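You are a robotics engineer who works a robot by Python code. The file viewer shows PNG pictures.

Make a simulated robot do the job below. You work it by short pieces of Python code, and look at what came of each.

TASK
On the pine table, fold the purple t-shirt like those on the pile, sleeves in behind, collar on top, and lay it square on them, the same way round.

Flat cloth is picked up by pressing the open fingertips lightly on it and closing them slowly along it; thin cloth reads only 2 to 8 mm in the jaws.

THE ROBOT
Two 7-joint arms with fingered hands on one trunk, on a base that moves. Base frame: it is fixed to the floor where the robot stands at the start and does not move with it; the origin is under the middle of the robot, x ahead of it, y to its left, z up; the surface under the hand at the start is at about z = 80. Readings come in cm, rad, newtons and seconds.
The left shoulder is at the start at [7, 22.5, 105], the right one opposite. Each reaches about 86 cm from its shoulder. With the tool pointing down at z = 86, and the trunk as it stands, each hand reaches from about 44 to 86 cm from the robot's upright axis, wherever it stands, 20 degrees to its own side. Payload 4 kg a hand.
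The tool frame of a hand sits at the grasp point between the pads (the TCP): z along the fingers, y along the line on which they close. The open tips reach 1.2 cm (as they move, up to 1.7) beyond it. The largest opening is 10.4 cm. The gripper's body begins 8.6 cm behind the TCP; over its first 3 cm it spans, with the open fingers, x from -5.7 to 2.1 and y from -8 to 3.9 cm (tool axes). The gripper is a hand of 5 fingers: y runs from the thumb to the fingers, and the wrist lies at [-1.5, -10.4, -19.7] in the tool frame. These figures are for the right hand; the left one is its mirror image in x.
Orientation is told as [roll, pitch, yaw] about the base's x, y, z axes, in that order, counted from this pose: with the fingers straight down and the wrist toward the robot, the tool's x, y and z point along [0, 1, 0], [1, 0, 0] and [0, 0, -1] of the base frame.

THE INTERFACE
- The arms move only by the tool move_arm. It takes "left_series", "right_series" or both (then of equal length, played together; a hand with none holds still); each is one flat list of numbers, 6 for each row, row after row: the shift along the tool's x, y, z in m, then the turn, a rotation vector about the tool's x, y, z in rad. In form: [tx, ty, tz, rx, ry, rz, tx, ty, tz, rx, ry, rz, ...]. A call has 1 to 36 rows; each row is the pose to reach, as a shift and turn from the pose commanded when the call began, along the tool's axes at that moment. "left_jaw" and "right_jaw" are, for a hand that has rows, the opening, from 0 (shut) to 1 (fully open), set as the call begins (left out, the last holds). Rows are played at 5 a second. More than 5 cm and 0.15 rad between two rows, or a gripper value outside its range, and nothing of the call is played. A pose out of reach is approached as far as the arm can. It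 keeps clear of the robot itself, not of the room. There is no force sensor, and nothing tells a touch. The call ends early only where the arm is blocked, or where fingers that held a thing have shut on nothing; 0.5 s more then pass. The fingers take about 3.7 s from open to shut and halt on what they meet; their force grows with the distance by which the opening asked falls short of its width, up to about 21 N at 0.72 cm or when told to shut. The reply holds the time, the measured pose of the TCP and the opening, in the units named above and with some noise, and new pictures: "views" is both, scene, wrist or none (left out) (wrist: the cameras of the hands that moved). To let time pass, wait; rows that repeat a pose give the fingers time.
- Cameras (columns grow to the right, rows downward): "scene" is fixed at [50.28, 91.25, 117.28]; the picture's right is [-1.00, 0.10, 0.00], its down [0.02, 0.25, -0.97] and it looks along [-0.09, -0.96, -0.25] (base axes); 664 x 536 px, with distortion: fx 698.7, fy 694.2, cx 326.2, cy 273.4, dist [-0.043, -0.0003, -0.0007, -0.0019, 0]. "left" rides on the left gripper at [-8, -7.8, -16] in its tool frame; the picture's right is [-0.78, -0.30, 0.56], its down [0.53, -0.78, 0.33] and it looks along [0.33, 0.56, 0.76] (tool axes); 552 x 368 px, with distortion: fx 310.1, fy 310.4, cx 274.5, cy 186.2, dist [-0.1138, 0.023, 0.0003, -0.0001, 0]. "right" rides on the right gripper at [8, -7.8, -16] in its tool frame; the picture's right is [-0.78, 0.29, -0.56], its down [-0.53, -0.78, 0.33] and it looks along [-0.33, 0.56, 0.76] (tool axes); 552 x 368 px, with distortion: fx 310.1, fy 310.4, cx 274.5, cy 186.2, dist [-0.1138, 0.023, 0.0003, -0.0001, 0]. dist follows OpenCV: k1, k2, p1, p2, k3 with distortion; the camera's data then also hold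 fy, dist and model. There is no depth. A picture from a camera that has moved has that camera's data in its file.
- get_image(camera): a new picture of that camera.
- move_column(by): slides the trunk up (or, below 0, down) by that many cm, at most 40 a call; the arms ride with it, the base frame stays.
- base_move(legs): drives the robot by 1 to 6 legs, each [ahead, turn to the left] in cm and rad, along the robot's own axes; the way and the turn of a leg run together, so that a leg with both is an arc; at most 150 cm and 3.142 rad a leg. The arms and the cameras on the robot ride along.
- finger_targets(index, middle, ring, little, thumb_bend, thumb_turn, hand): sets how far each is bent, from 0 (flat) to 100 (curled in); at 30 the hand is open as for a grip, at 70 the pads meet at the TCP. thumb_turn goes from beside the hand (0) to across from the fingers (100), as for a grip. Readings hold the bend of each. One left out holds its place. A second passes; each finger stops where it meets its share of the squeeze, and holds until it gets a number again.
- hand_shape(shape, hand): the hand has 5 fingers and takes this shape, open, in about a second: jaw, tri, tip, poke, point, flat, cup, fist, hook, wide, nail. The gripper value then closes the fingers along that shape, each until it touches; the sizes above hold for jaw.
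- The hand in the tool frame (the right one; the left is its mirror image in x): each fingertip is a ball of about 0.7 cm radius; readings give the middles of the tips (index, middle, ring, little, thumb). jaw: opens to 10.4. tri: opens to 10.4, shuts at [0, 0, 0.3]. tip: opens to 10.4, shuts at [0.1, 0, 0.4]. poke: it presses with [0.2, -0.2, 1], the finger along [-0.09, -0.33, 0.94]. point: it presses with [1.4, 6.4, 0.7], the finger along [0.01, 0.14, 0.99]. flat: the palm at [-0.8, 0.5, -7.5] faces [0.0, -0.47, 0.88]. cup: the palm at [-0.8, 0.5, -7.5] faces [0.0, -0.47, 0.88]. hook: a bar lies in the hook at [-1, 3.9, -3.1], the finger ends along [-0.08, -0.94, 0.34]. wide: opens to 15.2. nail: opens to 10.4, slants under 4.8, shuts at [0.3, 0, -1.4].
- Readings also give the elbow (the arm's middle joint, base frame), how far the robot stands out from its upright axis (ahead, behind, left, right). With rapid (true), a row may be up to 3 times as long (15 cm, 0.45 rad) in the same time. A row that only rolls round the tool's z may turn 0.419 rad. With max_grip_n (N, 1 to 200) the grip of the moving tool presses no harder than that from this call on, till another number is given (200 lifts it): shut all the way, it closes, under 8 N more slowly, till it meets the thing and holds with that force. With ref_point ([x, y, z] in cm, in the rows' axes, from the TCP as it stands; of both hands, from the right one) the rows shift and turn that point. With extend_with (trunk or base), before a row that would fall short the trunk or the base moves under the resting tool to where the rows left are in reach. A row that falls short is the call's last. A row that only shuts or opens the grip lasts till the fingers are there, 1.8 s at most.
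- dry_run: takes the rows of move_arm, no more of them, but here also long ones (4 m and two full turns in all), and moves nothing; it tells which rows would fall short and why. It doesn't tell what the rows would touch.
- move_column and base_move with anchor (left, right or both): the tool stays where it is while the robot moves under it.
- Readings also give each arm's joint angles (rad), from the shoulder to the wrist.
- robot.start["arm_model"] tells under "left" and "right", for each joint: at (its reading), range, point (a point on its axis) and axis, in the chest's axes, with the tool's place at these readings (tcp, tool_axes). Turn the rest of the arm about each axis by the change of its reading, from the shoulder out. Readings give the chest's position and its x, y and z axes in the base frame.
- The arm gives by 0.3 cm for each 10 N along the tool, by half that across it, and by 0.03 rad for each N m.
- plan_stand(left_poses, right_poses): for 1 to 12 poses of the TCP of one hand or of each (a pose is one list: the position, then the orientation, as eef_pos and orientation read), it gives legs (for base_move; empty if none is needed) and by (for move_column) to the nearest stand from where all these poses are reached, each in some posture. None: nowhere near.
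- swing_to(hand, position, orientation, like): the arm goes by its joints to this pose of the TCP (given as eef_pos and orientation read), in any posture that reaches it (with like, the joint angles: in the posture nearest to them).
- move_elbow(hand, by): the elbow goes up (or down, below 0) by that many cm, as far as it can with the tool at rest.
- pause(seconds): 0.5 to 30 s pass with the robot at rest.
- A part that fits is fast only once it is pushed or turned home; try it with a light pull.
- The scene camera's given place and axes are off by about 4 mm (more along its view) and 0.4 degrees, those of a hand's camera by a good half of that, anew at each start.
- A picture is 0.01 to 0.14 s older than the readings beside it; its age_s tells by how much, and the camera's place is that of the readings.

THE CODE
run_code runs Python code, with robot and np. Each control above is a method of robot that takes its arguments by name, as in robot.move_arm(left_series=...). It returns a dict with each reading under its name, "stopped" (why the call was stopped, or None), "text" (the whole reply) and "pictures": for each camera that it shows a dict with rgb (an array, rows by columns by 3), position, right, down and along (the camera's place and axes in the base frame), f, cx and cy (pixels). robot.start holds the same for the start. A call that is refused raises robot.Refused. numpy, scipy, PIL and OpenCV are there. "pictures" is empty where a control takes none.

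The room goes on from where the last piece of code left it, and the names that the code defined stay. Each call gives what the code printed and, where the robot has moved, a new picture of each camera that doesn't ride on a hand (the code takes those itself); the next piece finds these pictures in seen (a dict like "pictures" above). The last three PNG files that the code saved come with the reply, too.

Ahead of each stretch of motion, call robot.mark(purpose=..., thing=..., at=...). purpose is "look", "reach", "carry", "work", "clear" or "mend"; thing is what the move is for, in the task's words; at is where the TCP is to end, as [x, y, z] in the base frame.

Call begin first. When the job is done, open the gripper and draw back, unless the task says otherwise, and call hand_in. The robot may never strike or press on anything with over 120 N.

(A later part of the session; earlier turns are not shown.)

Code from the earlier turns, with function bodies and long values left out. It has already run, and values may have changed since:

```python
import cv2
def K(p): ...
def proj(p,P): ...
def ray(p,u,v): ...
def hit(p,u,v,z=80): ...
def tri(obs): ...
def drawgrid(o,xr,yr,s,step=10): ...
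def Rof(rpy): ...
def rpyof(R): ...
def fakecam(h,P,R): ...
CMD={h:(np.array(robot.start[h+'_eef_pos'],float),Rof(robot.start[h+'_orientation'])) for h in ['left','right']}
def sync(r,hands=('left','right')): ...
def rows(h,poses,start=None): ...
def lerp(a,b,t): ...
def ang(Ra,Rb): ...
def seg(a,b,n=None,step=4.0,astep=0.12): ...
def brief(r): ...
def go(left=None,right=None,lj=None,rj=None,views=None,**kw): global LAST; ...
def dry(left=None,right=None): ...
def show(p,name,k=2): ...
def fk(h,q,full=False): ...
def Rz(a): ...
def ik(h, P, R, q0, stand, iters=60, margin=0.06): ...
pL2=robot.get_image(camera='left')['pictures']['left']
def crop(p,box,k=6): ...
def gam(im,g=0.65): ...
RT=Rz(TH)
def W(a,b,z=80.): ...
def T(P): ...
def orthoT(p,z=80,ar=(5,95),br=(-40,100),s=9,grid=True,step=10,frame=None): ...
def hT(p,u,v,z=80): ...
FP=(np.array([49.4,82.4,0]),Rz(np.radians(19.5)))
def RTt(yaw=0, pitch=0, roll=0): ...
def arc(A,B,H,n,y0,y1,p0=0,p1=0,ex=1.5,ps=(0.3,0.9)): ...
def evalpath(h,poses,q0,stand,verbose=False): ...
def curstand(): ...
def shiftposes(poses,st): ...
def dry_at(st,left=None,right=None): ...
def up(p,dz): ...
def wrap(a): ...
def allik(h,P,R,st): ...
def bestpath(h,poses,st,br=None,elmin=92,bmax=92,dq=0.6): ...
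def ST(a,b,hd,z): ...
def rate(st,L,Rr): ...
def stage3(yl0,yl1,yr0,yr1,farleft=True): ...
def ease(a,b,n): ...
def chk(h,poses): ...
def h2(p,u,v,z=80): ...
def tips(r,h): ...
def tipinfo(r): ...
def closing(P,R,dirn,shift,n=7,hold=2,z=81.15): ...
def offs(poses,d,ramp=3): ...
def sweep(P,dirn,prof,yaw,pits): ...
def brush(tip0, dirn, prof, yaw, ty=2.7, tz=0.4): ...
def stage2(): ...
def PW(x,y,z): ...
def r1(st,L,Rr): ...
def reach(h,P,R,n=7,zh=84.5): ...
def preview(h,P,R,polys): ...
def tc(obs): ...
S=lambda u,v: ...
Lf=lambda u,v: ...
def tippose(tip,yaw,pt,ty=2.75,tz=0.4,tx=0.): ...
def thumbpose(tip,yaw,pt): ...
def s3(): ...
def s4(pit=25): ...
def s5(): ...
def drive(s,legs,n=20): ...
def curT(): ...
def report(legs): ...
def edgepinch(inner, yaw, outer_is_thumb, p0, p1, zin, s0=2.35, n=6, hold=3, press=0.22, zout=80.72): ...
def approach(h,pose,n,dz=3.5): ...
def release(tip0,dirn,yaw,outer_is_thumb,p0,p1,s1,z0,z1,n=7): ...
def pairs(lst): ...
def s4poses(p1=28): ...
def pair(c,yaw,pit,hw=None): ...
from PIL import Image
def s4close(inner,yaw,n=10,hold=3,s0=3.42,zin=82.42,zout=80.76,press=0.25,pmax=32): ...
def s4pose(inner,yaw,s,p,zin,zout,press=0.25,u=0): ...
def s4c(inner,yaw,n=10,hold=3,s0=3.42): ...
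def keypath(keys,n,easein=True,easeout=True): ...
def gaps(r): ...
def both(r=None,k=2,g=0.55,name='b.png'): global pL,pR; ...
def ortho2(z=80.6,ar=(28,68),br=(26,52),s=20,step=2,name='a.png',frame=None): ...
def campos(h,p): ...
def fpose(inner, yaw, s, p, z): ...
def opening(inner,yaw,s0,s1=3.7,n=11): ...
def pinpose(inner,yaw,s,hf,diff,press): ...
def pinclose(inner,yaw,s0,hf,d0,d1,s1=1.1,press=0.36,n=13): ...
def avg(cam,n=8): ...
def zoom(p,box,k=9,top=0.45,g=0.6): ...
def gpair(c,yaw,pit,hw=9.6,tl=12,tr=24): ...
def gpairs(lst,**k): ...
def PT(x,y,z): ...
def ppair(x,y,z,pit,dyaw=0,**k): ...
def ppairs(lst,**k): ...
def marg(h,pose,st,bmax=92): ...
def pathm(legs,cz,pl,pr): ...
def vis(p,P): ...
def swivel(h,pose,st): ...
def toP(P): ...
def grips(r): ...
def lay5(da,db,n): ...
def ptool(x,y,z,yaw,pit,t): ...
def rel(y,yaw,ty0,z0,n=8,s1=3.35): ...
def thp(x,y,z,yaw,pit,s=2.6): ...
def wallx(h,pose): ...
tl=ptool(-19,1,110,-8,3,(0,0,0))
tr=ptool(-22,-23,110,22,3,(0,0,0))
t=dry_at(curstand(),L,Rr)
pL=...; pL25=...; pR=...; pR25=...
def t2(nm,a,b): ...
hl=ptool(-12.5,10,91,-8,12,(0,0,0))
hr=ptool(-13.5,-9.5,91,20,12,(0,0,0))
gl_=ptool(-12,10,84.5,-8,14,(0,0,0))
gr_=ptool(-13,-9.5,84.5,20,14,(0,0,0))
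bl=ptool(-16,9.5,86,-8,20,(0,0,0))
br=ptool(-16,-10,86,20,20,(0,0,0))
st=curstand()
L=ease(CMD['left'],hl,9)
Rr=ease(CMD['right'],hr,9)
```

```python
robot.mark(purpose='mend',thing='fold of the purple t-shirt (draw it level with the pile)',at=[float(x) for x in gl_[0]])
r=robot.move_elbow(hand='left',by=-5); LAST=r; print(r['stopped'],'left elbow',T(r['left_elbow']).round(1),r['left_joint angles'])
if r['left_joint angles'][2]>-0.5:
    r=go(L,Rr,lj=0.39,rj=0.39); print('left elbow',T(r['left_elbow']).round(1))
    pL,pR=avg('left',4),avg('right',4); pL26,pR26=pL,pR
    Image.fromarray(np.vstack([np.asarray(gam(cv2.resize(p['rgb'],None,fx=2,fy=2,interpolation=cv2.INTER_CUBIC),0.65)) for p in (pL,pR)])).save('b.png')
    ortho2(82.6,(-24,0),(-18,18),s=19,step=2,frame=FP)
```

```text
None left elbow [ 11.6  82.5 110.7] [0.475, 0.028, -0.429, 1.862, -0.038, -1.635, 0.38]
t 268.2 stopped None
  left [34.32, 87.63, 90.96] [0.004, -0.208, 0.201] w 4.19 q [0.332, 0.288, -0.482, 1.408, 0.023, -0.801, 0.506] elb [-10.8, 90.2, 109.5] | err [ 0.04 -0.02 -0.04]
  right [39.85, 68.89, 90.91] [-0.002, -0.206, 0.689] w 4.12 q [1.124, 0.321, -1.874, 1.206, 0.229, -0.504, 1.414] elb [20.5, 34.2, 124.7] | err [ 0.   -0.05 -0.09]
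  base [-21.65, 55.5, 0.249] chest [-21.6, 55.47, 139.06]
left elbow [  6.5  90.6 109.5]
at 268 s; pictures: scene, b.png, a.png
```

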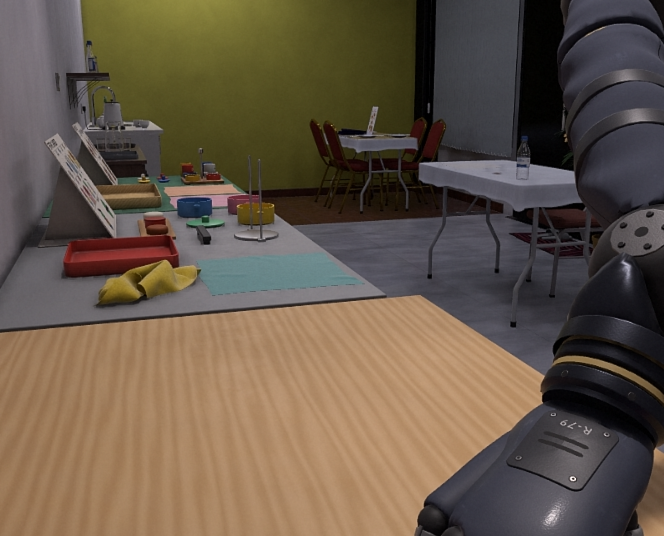

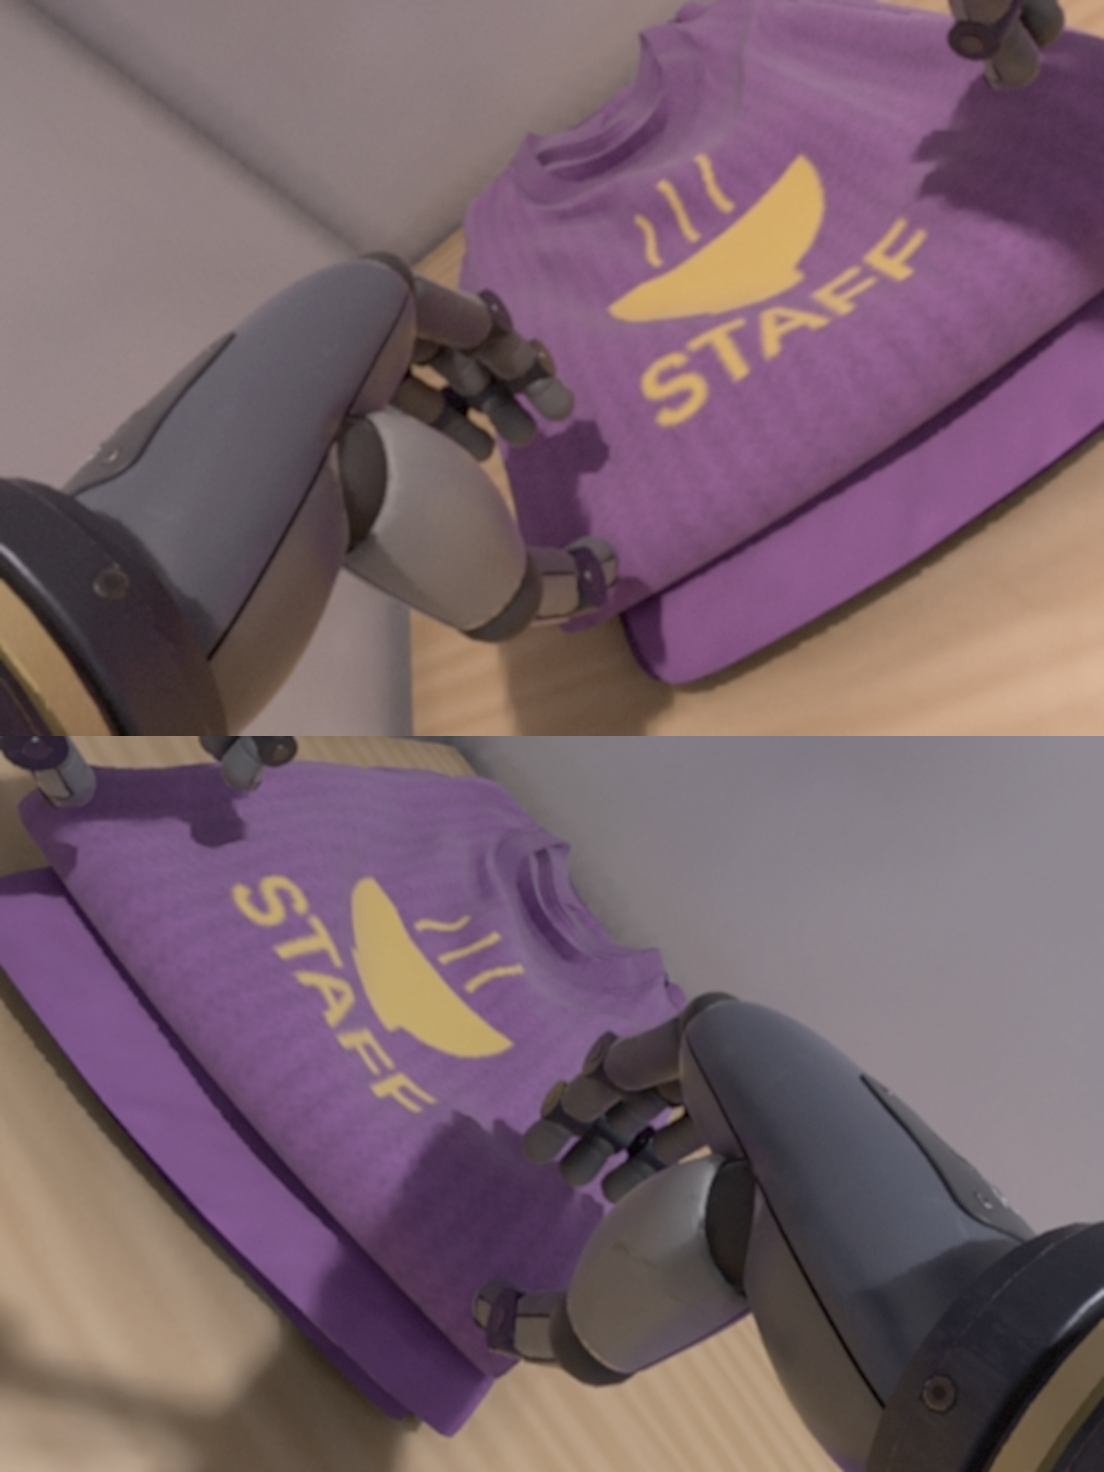

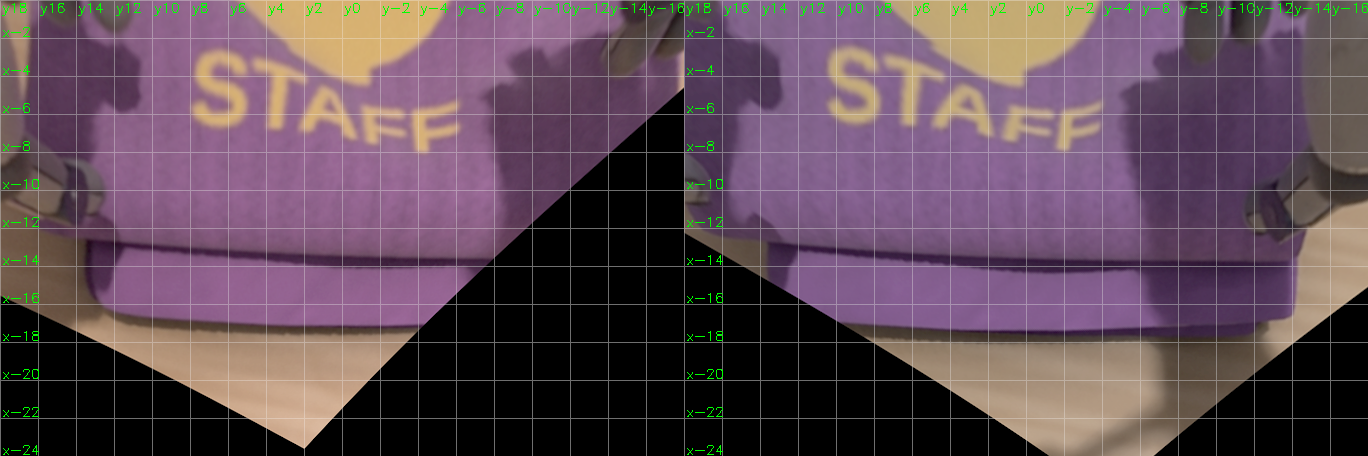

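```python
def t4(nm,obs):
    o=[]
    for p,q,off in zip((pL25,pR25,pL26,pR26),obs,(0,736,0,736)):
        if q: o.append((p,q[0]/2-.25,(q[1]-off)/2-.25))
    X,e=tri(o); s=nm+' '+str(toP(X).round(2))
    for i,j,n2 in ((0,2,'LL'),(1,3,'RR')):
        if obs[i] and obs[j]:
            ps=(pL25,pR25,pL26,pR26); X2,_=tri([(ps[k],obs[k][0]/2-.25,(obs[k][1]-(736 if k%2 else 0))/2-.25) for k in (i,j)]); s+=' '+n2+str(toP(X2).round(1))
    print(s)
t4('bowl L',[(595,425),(281,850),(609,312),(373,879)]); t4('bowl R',[(712,338),(361,960),(803,155),(513,1045)])
t4('collar tip L',[(526,261),(459,817),(528,132),(569,842)]); t4('collar tip R',[(606,191),(517,898),(639,33),(660,948)])
t4('pile corner R',[(965,411),(279,1165),None,(452,1434)])
t4('S bottom',[(637,510),(188,868),(664,423),(235,893)]); t4('F foot',[(752,442),(277,991),(908,277),(415,1112)])
# height map by plane sweep on the weave texture
def gray(p,z,ar,br,s):
    o=orthoT(p,z,ar,br,s=s,grid=False,frame=FP).astype(np.float32).mean(2); return cv2.GaussianBlur(o,(0,0),1)-cv2.GaussianBlur(o,(0,0),5)
ar,br=(-18,20),(-16,16); zs=np.arange(82,89.1,0.25); C=[]
for z in zs:
    g=[gray(p,z,ar,br,8) for p in (pL25,pR25,pL26,pR26)]; c=0
    for i,j in ((0,1),(2,3),(0,2),(1,3),(0,3),(1,2)):
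        f=lambda a:cv2.GaussianBlur(a,(0,0),10); c=c+f(g[i]*g[j])/np.sqrt(f(g[i]**2)*f(g[j]**2)+1e-3)
    C.append(c)
C=np.array(C); H=zs[C.argmax(0)]; Qm=C.max(0)/6
np.set_printoptions(linewidth=200)
print('y   ',np.arange(12,-13,-3))
for x in range(17,-18,-2): print(x,' '.join(('%5.1f'%H[int((20-x)*8),int((16-y)*8)]) if Qm[int((20-x)*8),int((16-y)*8)]>0.3 else '   . ' for y in range(12,-13,-3)))
```

```text
bowl L [-1.69  6.39 86.12] LL[-1.3  6.4 85.9] RR[-2.3  6.1 86.5]
bowl R [-2.37 -4.68 86.2 ] LL[-2.1 -4.8 86. ] RR[-2.4 -4.6 86.1]
collar tip L [17.18  3.98 87.41] LL[17.6  3.9 87.3] RR[17.8  4.3 87. ]
collar tip R [16.8  -5.96 87.28] LL[17.4 -6.1 87. ] RR[16.5 -5.9 87.3]
pile corner R [-16.56 -13.96  82.79] RR[-16.6 -13.9  82.8]
S bottom [-10.02   6.69  87.08] LL[-9.9  6.7 87.1] RR[-10.2   6.7  87. ]
F foot [-9.84 -3.4  85.32] LL[-11.2  -2.7  87. ] RR[-10.3  -4.1  86.4]
y    [ 12   9   6   3   0  -3  -6  -9 -12]
17    .     .     .   87.0    .     .   86.8    .     . 
15    .   86.0  86.5  87.0    .     .   86.5    .     . 
13    .   86.2  86.8  86.8    .   85.5  86.5    .     . 
11    .   86.2    .     .     .   85.5  86.8    .     . 
9    .   86.2  86.0  88.8  85.5  84.8  85.8    .     . 
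7    .   86.2  86.0  86.0    .   85.2  86.2  86.2  86.5
5    .   86.2  86.2  86.2  86.5    .   86.8  86.8  86.8
3    .   86.5  86.2  85.8  86.5  86.5  87.0    .     . 
1    .   87.0  86.0  85.5  86.2  86.5  87.0    .     . 
-1    .   87.5  86.0  85.5  85.8  86.0  86.0    .     . 
-3    .   87.5  86.5  85.8  85.5  85.5  86.0    .     . 
-5  87.0  87.5  87.0  86.5  85.5  85.2  86.0    .     . 
-7  86.8  87.5  87.5  87.2  86.2  85.8  86.2    .     . 
-9  86.8  87.5  87.5  87.2  86.8  86.2    .     .     . 
-11    .     .   87.2  87.5  87.0  86.5    .     .     . 
-13    .   86.5  83.5  83.2  83.0  82.8  82.8  82.2  82.2
-15    .   82.0  84.0  83.8  83.5  83.5  83.8  82.5    . 
-17    .   82.0  84.2  84.0  83.8  83.8    .     .     .
at 268 s; pictures: none, as the robot has not moved
```

```python
def fpin(x,y,yaw,s,zf,zt):
    p=np.degrees(np.arcsin(np.clip((zf-zt+0.13)/(2*s+0.08),-0.6,0.6))); return ptool(x,y,zf,yaw,p,(0,s,0.44))
FL=(-10.0,10.0,-8); FR=(-10.8,-8.3,18)
gl_=fpin(*FL,3.0,84.9,84.1); gr_=fpin(*FR,3.0,84.8,84.1)
L=ease(CMD['left'],up(gl_,2.8),3)+[up(gl_,z) for z in (1.7,0.8,0.3,0)]; Rr=ease(CMD['right'],up(gr_,2.8),3)+[up(gr_,z) for z in (1.7,0.8,0.3,0)]
print(chk('left',L),chk('right',Rr),[round(float(np.linalg.norm(campos('left',a)-campos('right',b))),1) for a,b in zip(L,Rr)])
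def tipsP(r):
    for h in ('left','right'): print(h,[toP(W(*t)).round(2).tolist() for t in tips(r,h)[[0,1,4]]])
t=dry_at(curstand(),L,Rr); print(t)
if 'every row' in t:
    r=go(L,Rr,lj=0.445,rj=0.445,views='wrist'); tipsP(r); print('left elbow',T(r['left_elbow']).round(1)); both(r,g=0.6)
```

```text
(np.float64(1.3), np.float64(0.021)) (np.float64(1.3), np.float64(0.031)) [9.2, 8.9, 8.7, 8.7, 8.7, 8.7, 8.7]
every row is in reach
t 270.1 stopped None
  left [33.71, 87.86, 85.36] [0.0, -0.162, 0.201] w 4.52 q [0.347, 0.248, -0.497, 1.204, 0.021, -0.668, 0.501] elb [-9.9, 89.1, 109.5] | err [ 0.05 -0.02  0.48]
  right [39.73, 69.21, 85.31] [0.0, -0.15, 0.66] w 4.63 q [1.044, 0.187, -1.922, 0.937, 0.276, -0.405, 1.417] elb [18.9, 38.2, 122.2] | err [0.15 0.08 0.48]
  base [-21.66, 55.5, 0.249] chest [-21.86, 55.42, 139.21]
left [[-10.07, 9.34, 85.4], [-9.8, 11.06, 85.4], [-15.94, 10.91, 84.54]]
right [[-10.83, -7.67, 85.34], [-10.29, -9.34, 85.39], [-16.38, -10.18, 84.53]]
left elbow [  7.1  89.4 109.5]
at 270 s; pictures: scene, b.png
```

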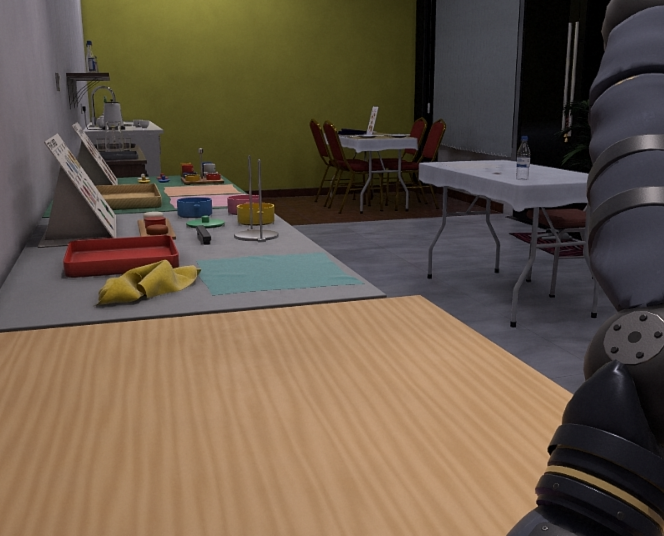

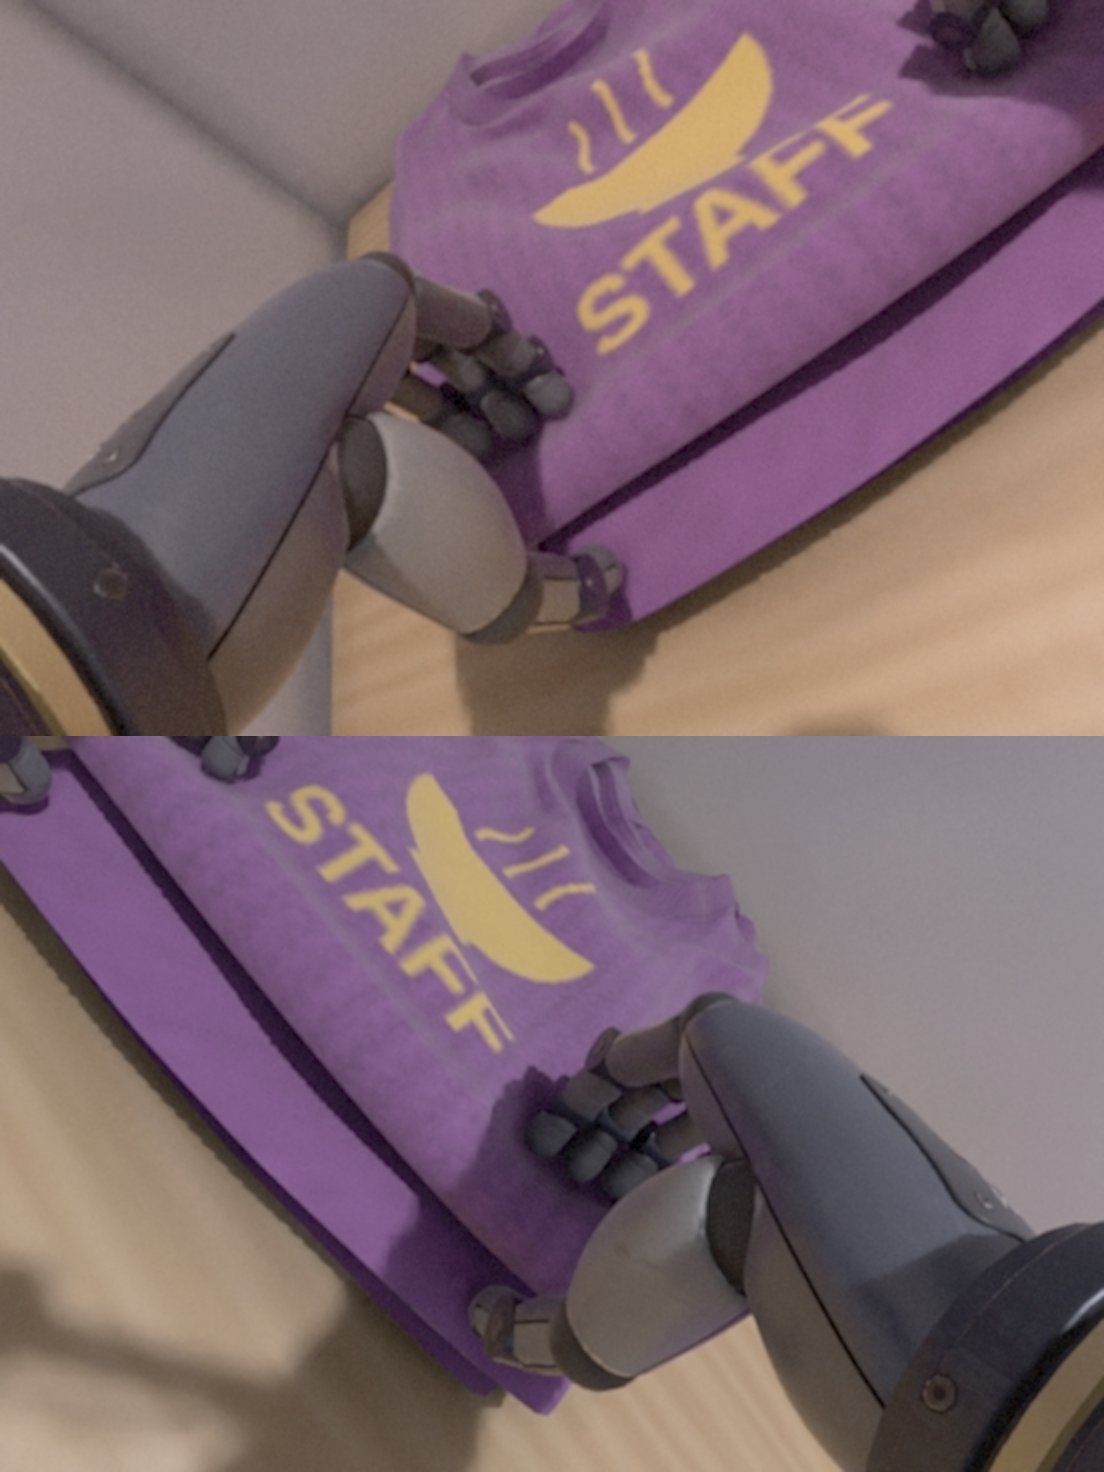

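```python
a=[fpin(*FL,3.0,85.17,84.72)]*2; b=[fpin(*FR,3.0,85.15,84.72)]*2
r=go(a,b); tipsP(r)
ok=all(tips(r,h)[4][2]>84.62 for h in ('left','right'))
if ok:
    cL=[fpin(*FL,max(0.85,3.0-0.275*(i+0.5)),85.17,84.75) for i in range(1,11)]; cR=[fpin(*FR,max(0.85,3.0-0.275*(i+0.5)),85.15,84.75) for i in range(1,11)]
    print(chk('left',cL),chk('right',cR))
    r=go(cL,cR,lj=0,rj=0,max_grip_n=10,views='wrist'); tipsP(r); gaps(r); print('left elbow',T(r['left_elbow']).round(1)); both(r,g=0.6)
```

```text
t 271.5 stopped None
  left [33.73, 87.9, 85.56] [0.0, -0.101, 0.199] w 4.66 q [0.382, 0.255, -0.511, 1.194, 0.091, -0.74, 0.463] elb [-9.0, 89.5, 110.0] | err [0.06 0.02 0.24]
  right [39.72, 69.19, 85.62] [0.0, -0.103, 0.656] w 4.64 q [1.094, 0.168, -1.99, 0.934, 0.436, -0.405, 1.349] elb [19.6, 39.0, 123.4] | err [0.13 0.06 0.31]
  base [-21.65, 55.5, 0.249] chest [-21.79, 55.44, 139.19]
left [[-10.04, 9.36, 85.41], [-9.77, 11.08, 85.42], [-15.9, 10.9, 84.89]]
right [[-10.83, -7.7, 85.51], [-10.21, -9.27, 85.56], [-16.43, -10.19, 84.98]]
(np.float64(0.41), np.float64(0.064)) (np.float64(0.41), np.float64(0.061))
t 274.1 stopped None
  left [35.73, 88.21, 85.72] [-0.005, -0.316, 0.199] w 0.23 q [0.321, 0.204, -0.436, 1.152, -0.138, -0.476, 0.564] elb [-10.2, 87.7, 109.0] | err [ 0.02 -0.09  0.39]
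  right [41.32, 70.48, 85.73] [-0.002, -0.307, 0.658] w 0.4 q [0.901, 0.192, -1.67, 0.887, -0.164, -0.374, 1.56] elb [16.6, 37.5, 118.7] | err [0.08 0.08 0.41]
  base [-21.65, 55.5, 0.249] chest [-21.79, 55.45, 139.2]
left [[-10.54, 9.27, 85.47], [-10.24, 11.05, 85.44], [-12.5, 10.23, 84.86]]
right [[-11.12, -7.71, 85.42], [-10.54, -9.36, 85.5], [-13.17, -8.95, 84.78]]
left gap idx/mid [0.85 1.07] w 0.23
right gap idx/mid [1.08 1.35] w 0.4
left elbow [  6.6  88.  109. ]
at 274 s; pictures: scene, b.png
```

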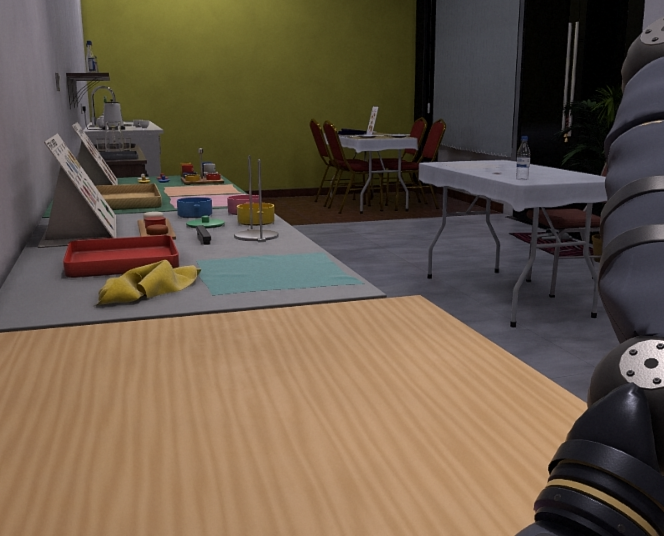

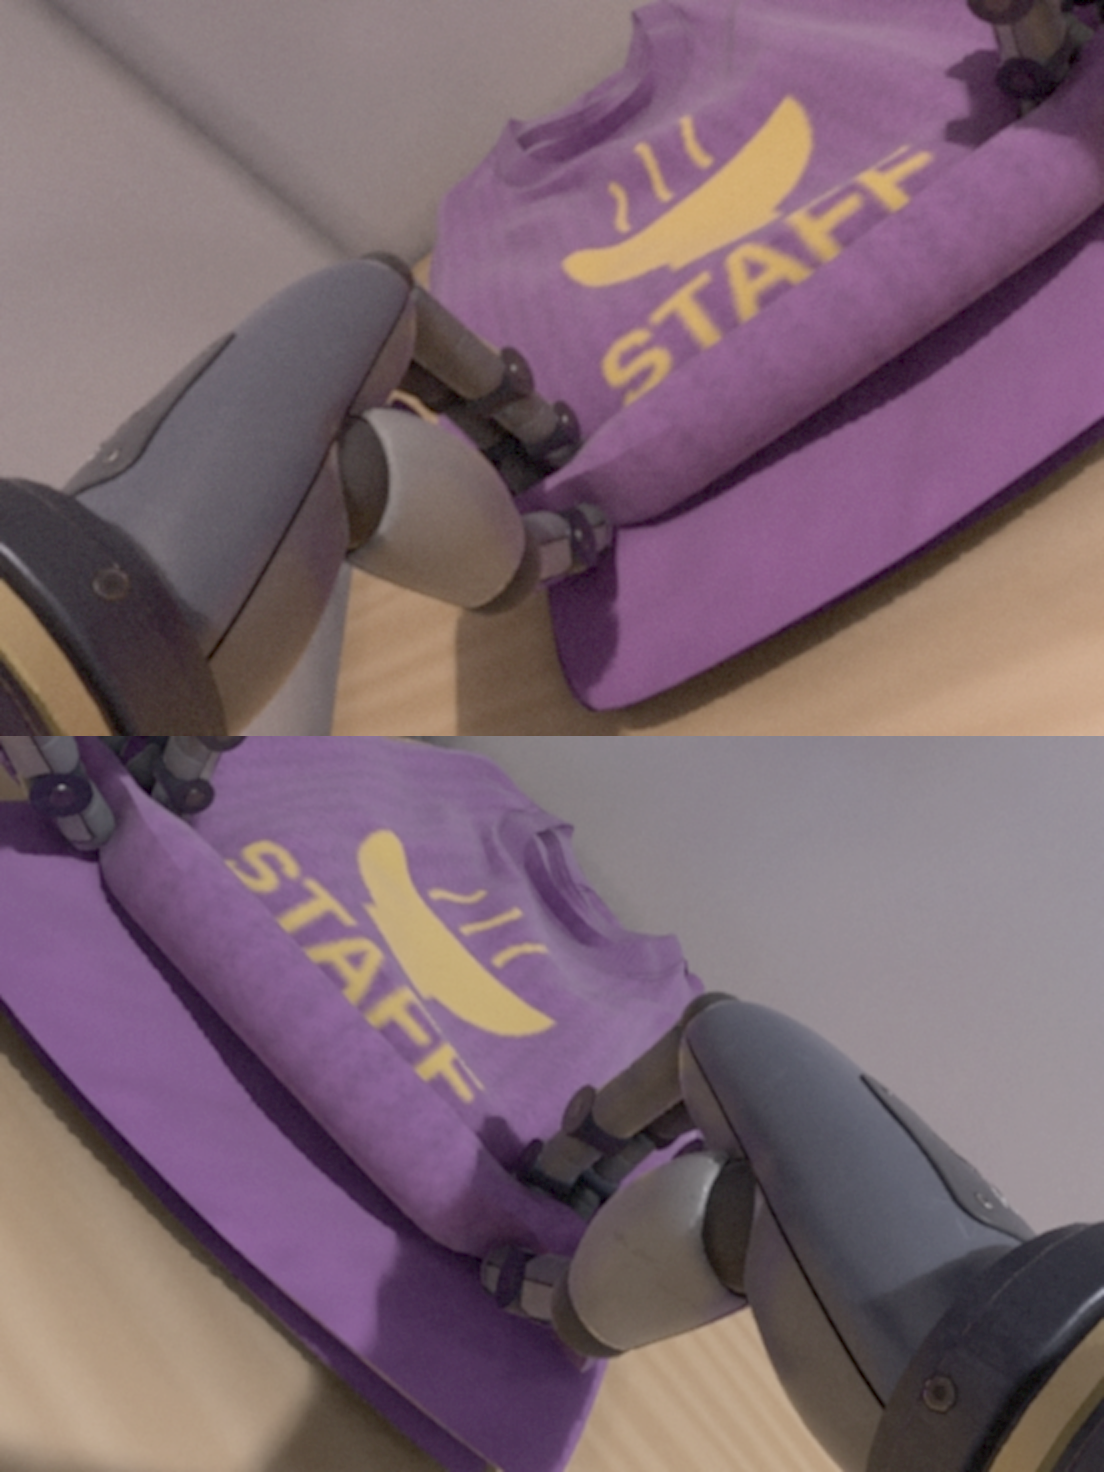

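```python
def feat(tag,obs):
    for nm,a,b,z in obs:
        print(tag,nm,toP(hit(pL,a[0]/2-.25,a[1]/2-.25,z))[:2].round(2),toP(hit(pR,b[0]/2-.25,(b[1]-736)/2-.25,z))[:2].round(2))
feat('before',[('collar L',(511,119),(573,824),86.9),('collar R',(634,10),(678,934),87.0),('bowl R',(790,95),(554,1024),86.0)])
pL27,pR27=pL,pR
def mv(pose,dx,dy,dz): return (pose[0]+FP[1]@np.array([dx,dy,dz]),pose[1])
l0,r0=CMD['left'],CMD['right']
u=[0,0.06,0.22,0.45,0.68,0.87,1.0]; dz=[0.8,1.4,1.6,1.6,1.6,1.5,1.3]
L=[mv(l0,-2.9*k,-1.15*k,z) for k,z in zip(u,dz)]; Rr=[mv(r0,-2.5*k,-1.15*k,z) for k,z in zip(u,dz)]
r=go(L,Rr,views='wrist'); tipsP(r); gaps(r); print('left elbow',T(r['left_elbow']).round(1)); both(r,g=0.6)
ortho2(83.7,(-22,2),(-18,18),s=19,step=2,frame=FP)
```

```text
before collar L [18.9   4.21] [18.68  4.76]
before collar R [18.16 -6.3 ] [18.13 -5.89]
before bowl R [-1.87 -4.77] [-2.42 -4.46]
t 276.3 stopped None
  left [33.39, 86.25, 86.66] [-0.003, -0.311, 0.201] w 0.02 q [0.227, 0.206, -0.422, 1.318, -0.18, -0.564, 0.572] elb [-13.1, 87.0, 107.9] | err [0.03 0.   0.03]
  right [39.38, 68.49, 86.61] [0.0, -0.302, 0.656] w 0.0 q [0.911, 0.307, -1.7, 1.1, -0.161, -0.475, 1.573] elb [17.1, 33.8, 119.3] | err [ 0.11  0.01 -0.01]
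  base [-21.65, 55.5, 0.249] chest [-21.59, 55.53, 139.09]
left [[-13.33, 8.22, 86.34], [-13.14, 9.97, 86.43], [-15.18, 9.15, 85.96]]
right [[-13.8, -8.9, 86.26], [-13.31, -10.66, 86.27], [-15.46, -10.15, 85.75]]
left gap idx/mid [0.7  0.85] w 0.02
right gap idx/mid [0.75 0.87] w 0.0
left elbow [  3.6  87.9 107.9]
at 276 s; pictures: scene, b.png, a.png
```

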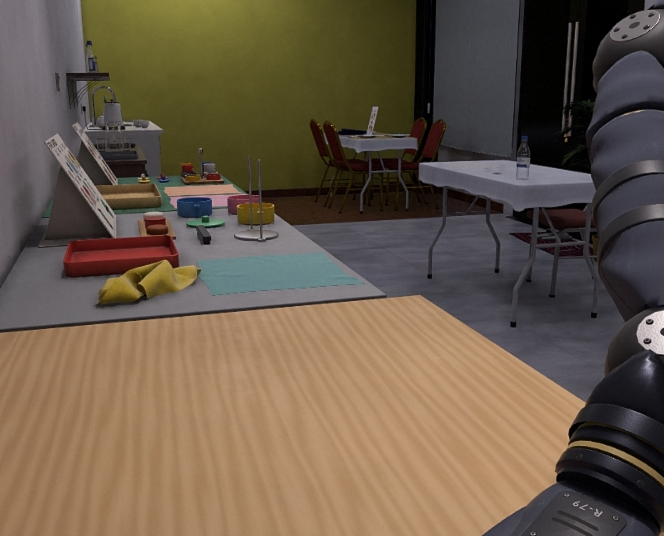

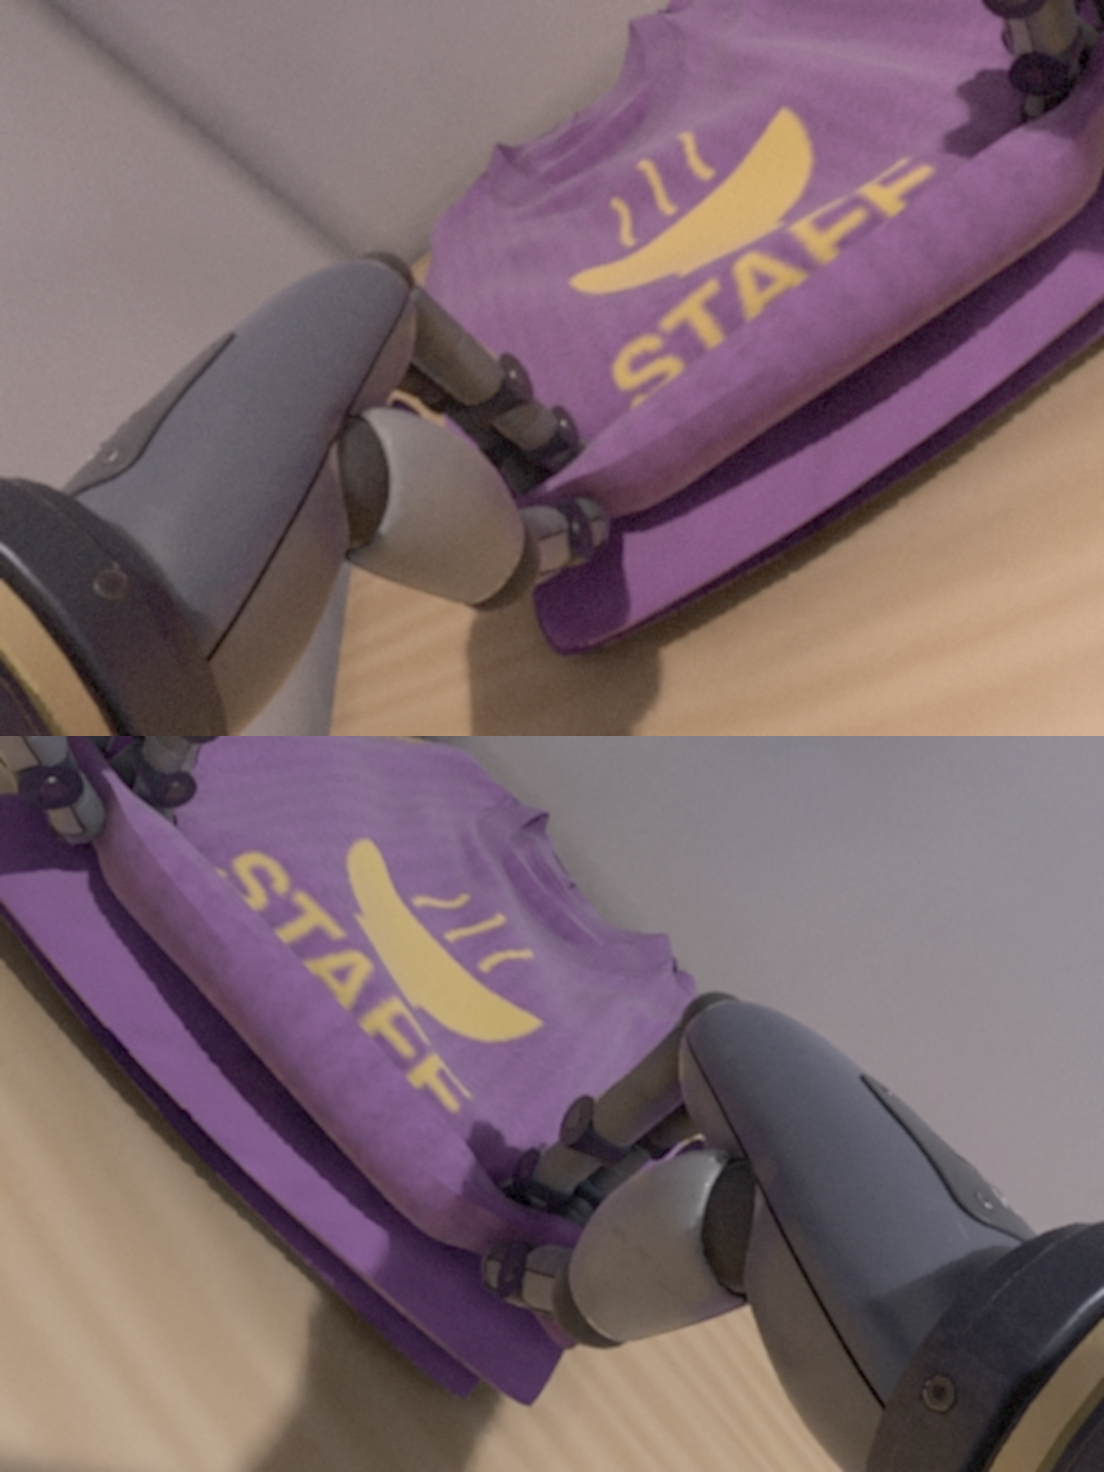

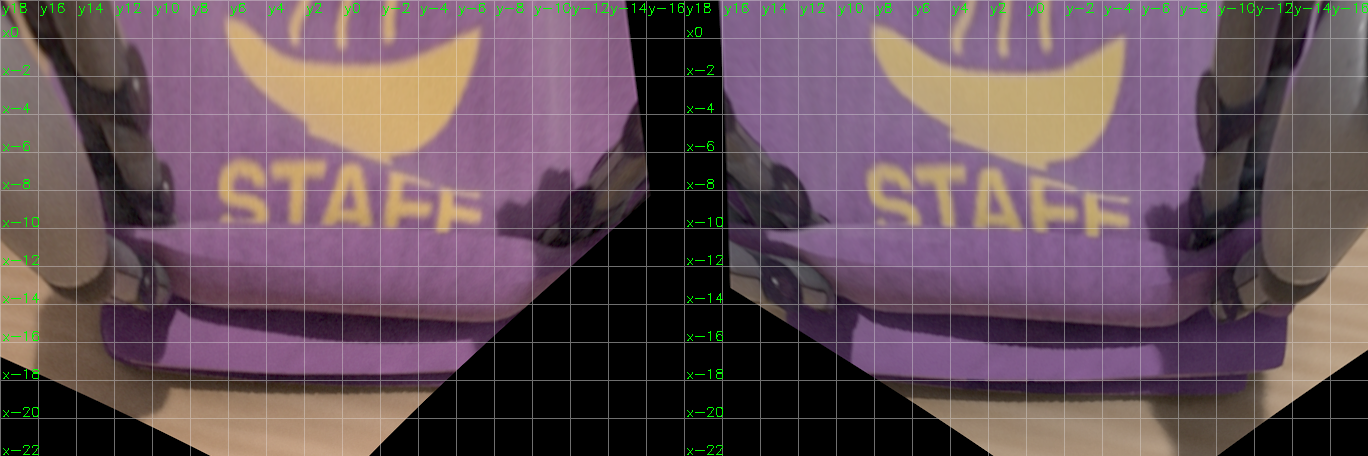

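```python
feat('after',[('collar L',(497,143),(550,811),86.9),('collar R',(629,20),(667,934),87.0),('bowl R',(784,107),(542,1023),86.0)])
for nm,a,b in [('collar L',(497,143),(550,811)),('collar R',(629,20),(667,934)),('bowl R',(784,107),(542,1023)),('bowl L',(570,282),(365,839))]:
    X,e=tri([(pL,a[0]/2-.25,a[1]/2-.25),(pR,b[0]/2-.25,(b[1]-736)/2-.25)]); print('now',nm,toP(X).round(2))
for nm,a,b in [('collar L',(511,119),(573,824)),('collar R',(634,10),(678,934)),('bowl R',(790,95),(554,1024))]:
    X,e=tri([(pL27,a[0]/2-.25,a[1]/2-.25),(pR27,b[0]/2-.25,(b[1]-736)/2-.25)]); print('before',nm,toP(X).round(2))
print('pile corner',toP(hit(pR,529/2,(1405-736)/2,83.7)).round(2),'before',toP(hit(pR26,452/2,(1434-736)/2,83.7)).round(2),toP(hit(pR26,452/2,(1434-736)/2,82.8)).round(2),toP(hit(pR,529/2,(1405-736)/2,82.8)).round(2))
```

```text
after collar L [16.94  5.03] [16.89  5.52]
after collar R [17.19 -7.1 ] [16.2  -6.62]
after bowl R [-3.59 -5.78] [-4.12 -5.28]
now collar L [14.47  4.91 87.59]
now collar R [14.91 -6.6  87.5 ]
now bowl R [-4.96 -5.3  86.62]
now bowl L [-5.03  5.43 86.83]
before collar L [16.02  4.19 87.63]
before collar R [16.24 -5.84 87.51]
before bowl R [-2.71 -4.47 86.31]
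pile corner [-17.19 -13.46  83.7 ] before [-16.95 -13.6   83.7 ] [-16.54 -13.94  82.8 ] [-16.56 -13.89  82.8 ]
at 276 s; pictures: none, as the robot has not moved
```

```python
FL2=(-13.25,9.05,-8); FR2=(-13.55,-9.6,18)
def rel2(F,n=9,s1=3.3):
    out=[]
    for i in range(1,n+1):
        u=np.clip((i-1.0)/(n-1.0),0,1); s=0.75+(s1-0.75)*u
        out.append(ptool(F[0],F[1],85.55,F[2],np.interp(u,[0,0.4,1],[16,6,2]),(0,s,0.44)))
    return out
oL,oR=rel2(FL2),rel2(FR2); print(chk('left',oL),chk('right',oR),[round(float(np.linalg.norm(campos('left',a)-campos('right',b))),1) for a,b in zip(oL,oR)])
t=dry_at(curstand(),oL,oR); print(t)
if 'every row' in t:
    r=go(oL,oR,lj=0.5,rj=0.5,views='wrist'); tipsP(r); print('left elbow',T(r['left_elbow']).round(1)); both(r,g=0.6)
    ortho2(84.5,(-22,2),(-18,18),s=19,step=2,frame=FP)
```

```text
(np.float64(0.91), np.float64(0.055)) (np.float64(0.87), np.float64(0.055)) [8.8, 8.7, 8.5, 8.2, 8.2, 8.3, 8.3, 8.3, 8.4]
every row is in reach
t 278.5 stopped None
  left [30.68, 85.86, 85.86] [0.0, -0.038, 0.199] w 5.33 q [0.311, 0.264, -0.508, 1.34, 0.08, -0.874, 0.476] elb [-11.1, 89.3, 109.1] | err [ 0.04  0.01 -0.01]
  right [37.34, 66.87, 85.94] [-0.002, -0.037, 0.658] w 5.18 q [1.129, 0.255, -2.004, 1.112, 0.483, -0.492, 1.323] elb [20.4, 36.2, 124.5] | err [0.14 0.06 0.07]
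  base [-21.65, 55.5, 0.249] chest [-21.6, 55.55, 139.14]
left [[-13.21, 8.5, 85.58], [-13.11, 10.28, 85.69], [-19.92, 9.95, 85.39]]
right [[-13.6, -9.04, 85.71], [-13.08, -10.68, 85.63], [-19.8, -11.62, 85.51]]
left elbow [  6.   89.8 109.1]
at 279 s; pictures: scene, b.png, a.png
```

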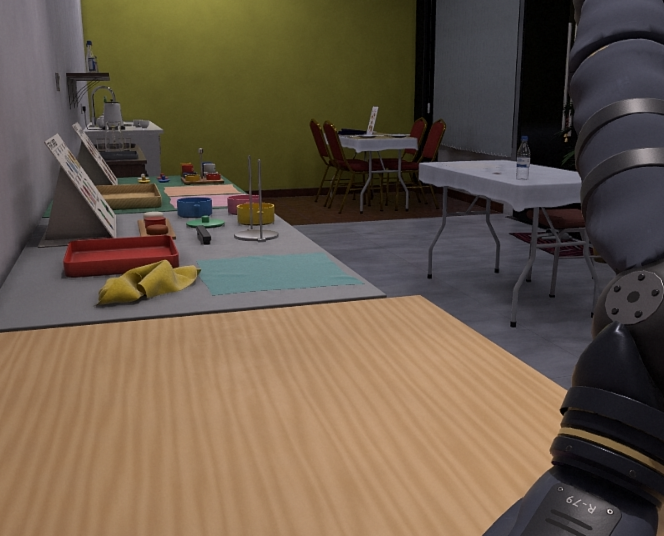

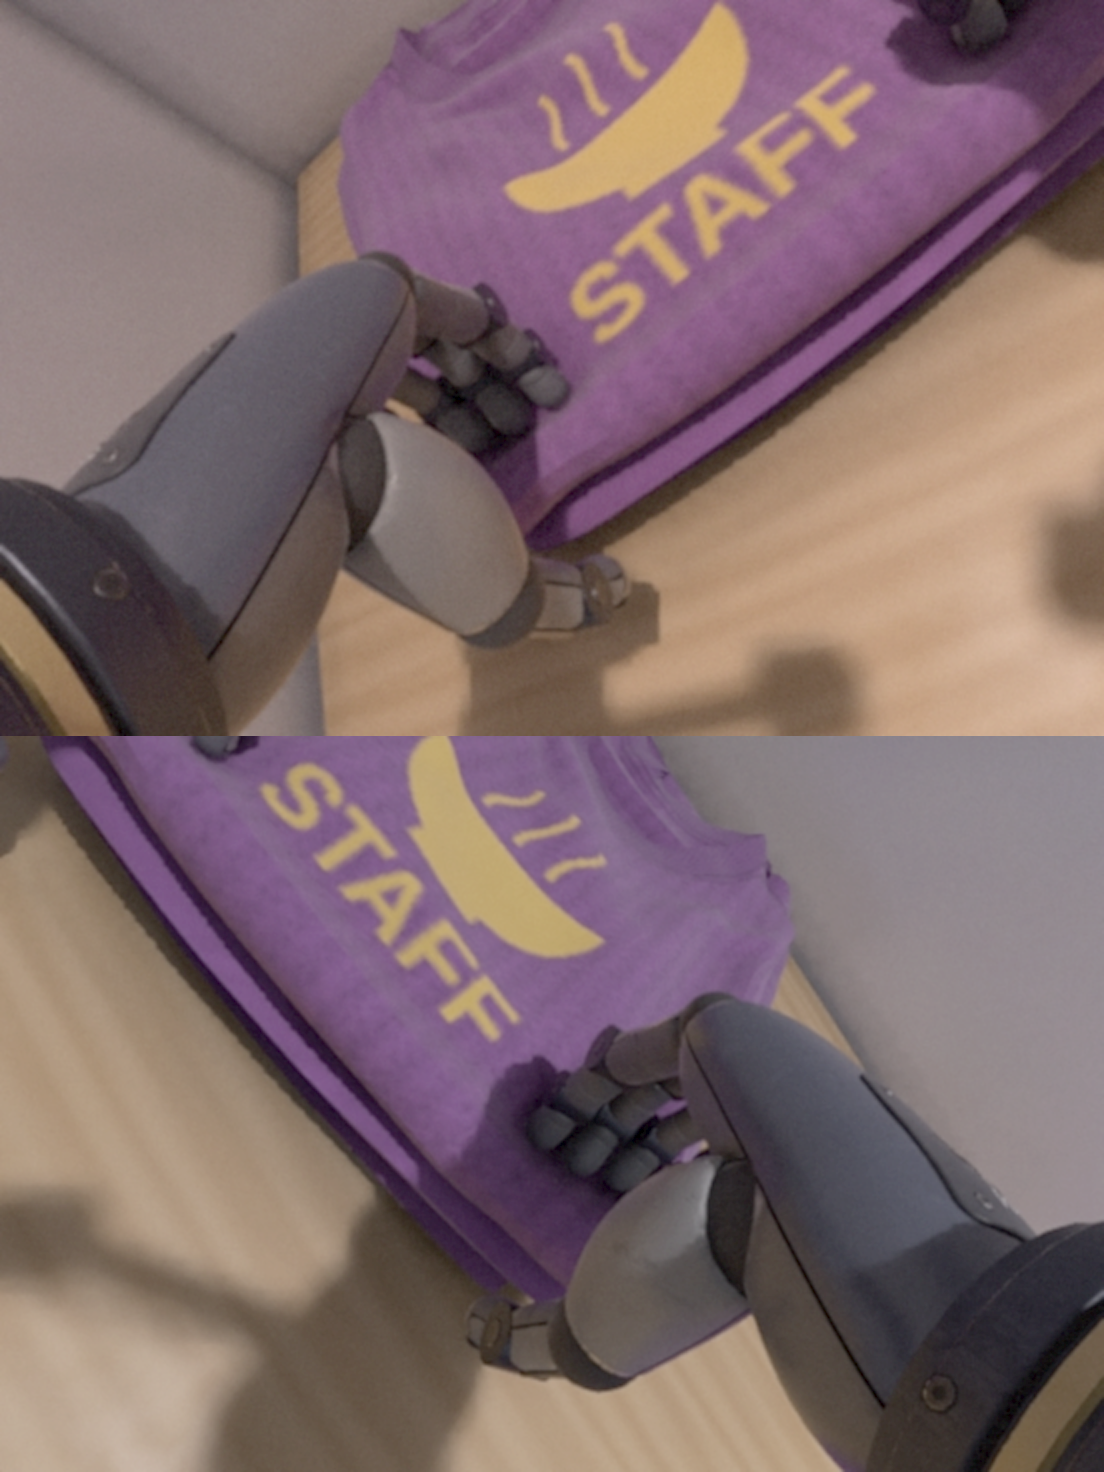

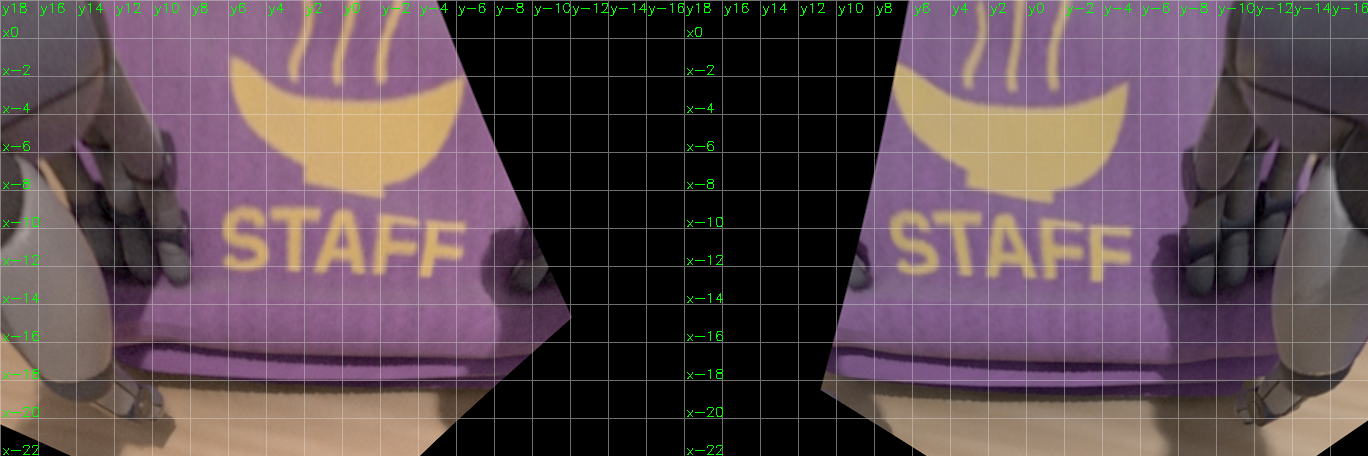

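```python
tl=ptool(-21,1,110,-8,3,(0,0,0)); tr=ptool(-23,-23,110,22,3,(0,0,0))
a0=[up(CMD['left'],z) for z in (0.9,2.4)]; b0=[up(CMD['right'],z) for z in (0.9,2.4)]
robot.mark(purpose='clear',thing='folded purple t-shirt on the pile',at=[float(x) for x in tl[0]])
def curve(p0,p1,n):
    out=[]
    for u in (np.arange(n)+1)/n:
        w=0.55*u+0.45*np.sin(np.pi*u/2); P,R=lerp(p0,p1,w); P=np.array(P); k=w**1.6; P[:2]=p0[0][:2]+(p1[0][:2]-p0[0][:2])*k; out.append((P,R))
    return out
L=a0+curve(a0[-1],tl,9); Rr=b0+curve(b0[-1],tr,9); print(chk('left',L),chk('right',Rr))
t=dry_at(curstand(),L,Rr); print(t)
if 'every row' in t:
    r=go(L[:3],Rr[:3]) if False else None
    r=go(L,Rr,lj=0.55,rj=0.55); print('left elbow',T(r['left_elbow']).round(1))
    pL,pR=avg('left',4),avg('right',4); pL28,pR28=pL,pR
    Image.fromarray(np.vstack([np.asarray(gam(cv2.resize(p['rgb'],None,fx=2,fy=2,interpolation=cv2.INTER_CUBIC),0.65)) for p in (pL,pR)])).save('b.png')
    ims=[np.asarray(gam(orthoT(p,z,(-24,24),(-20,20),s=12,step=4,frame=FP),0.65)) for p,z in ((pL,85.7),(pR,85.7),(pL2,83.3))]
    Image.fromarray(np.hstack(ims)).save('a.png')
```

```text
(np.float64(3.08), np.float64(0.002)) (np.float64(3.26), np.float64(0.01))
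every row is in reach
t 281.9 stopped None
  left [29.3, 76.31, 109.99] [0.0, -0.051, 0.202] w 5.69 q [0.546, 0.222, -0.625, 1.937, 0.113, -1.665, 0.63] elb [-4.2, 89.5, 112.3] | err [ 0.03 -0.02 -0.01]
  right [35.42, 53.12, 109.98] [0.002, -0.052, 0.721] w 5.71 q [1.742, 0.866, -2.115, 1.943, 0.885, -0.635, 1.009] elb [18.5, 17.7, 142.0] | err [ 0.02  0.08 -0.02]
  base [-21.66, 55.5, 0.249] chest [-21.58, 55.52, 139.14]
left elbow [ 12.8  88.7 112.3]
at 282 s; pictures: scene, b.png, a.png
```

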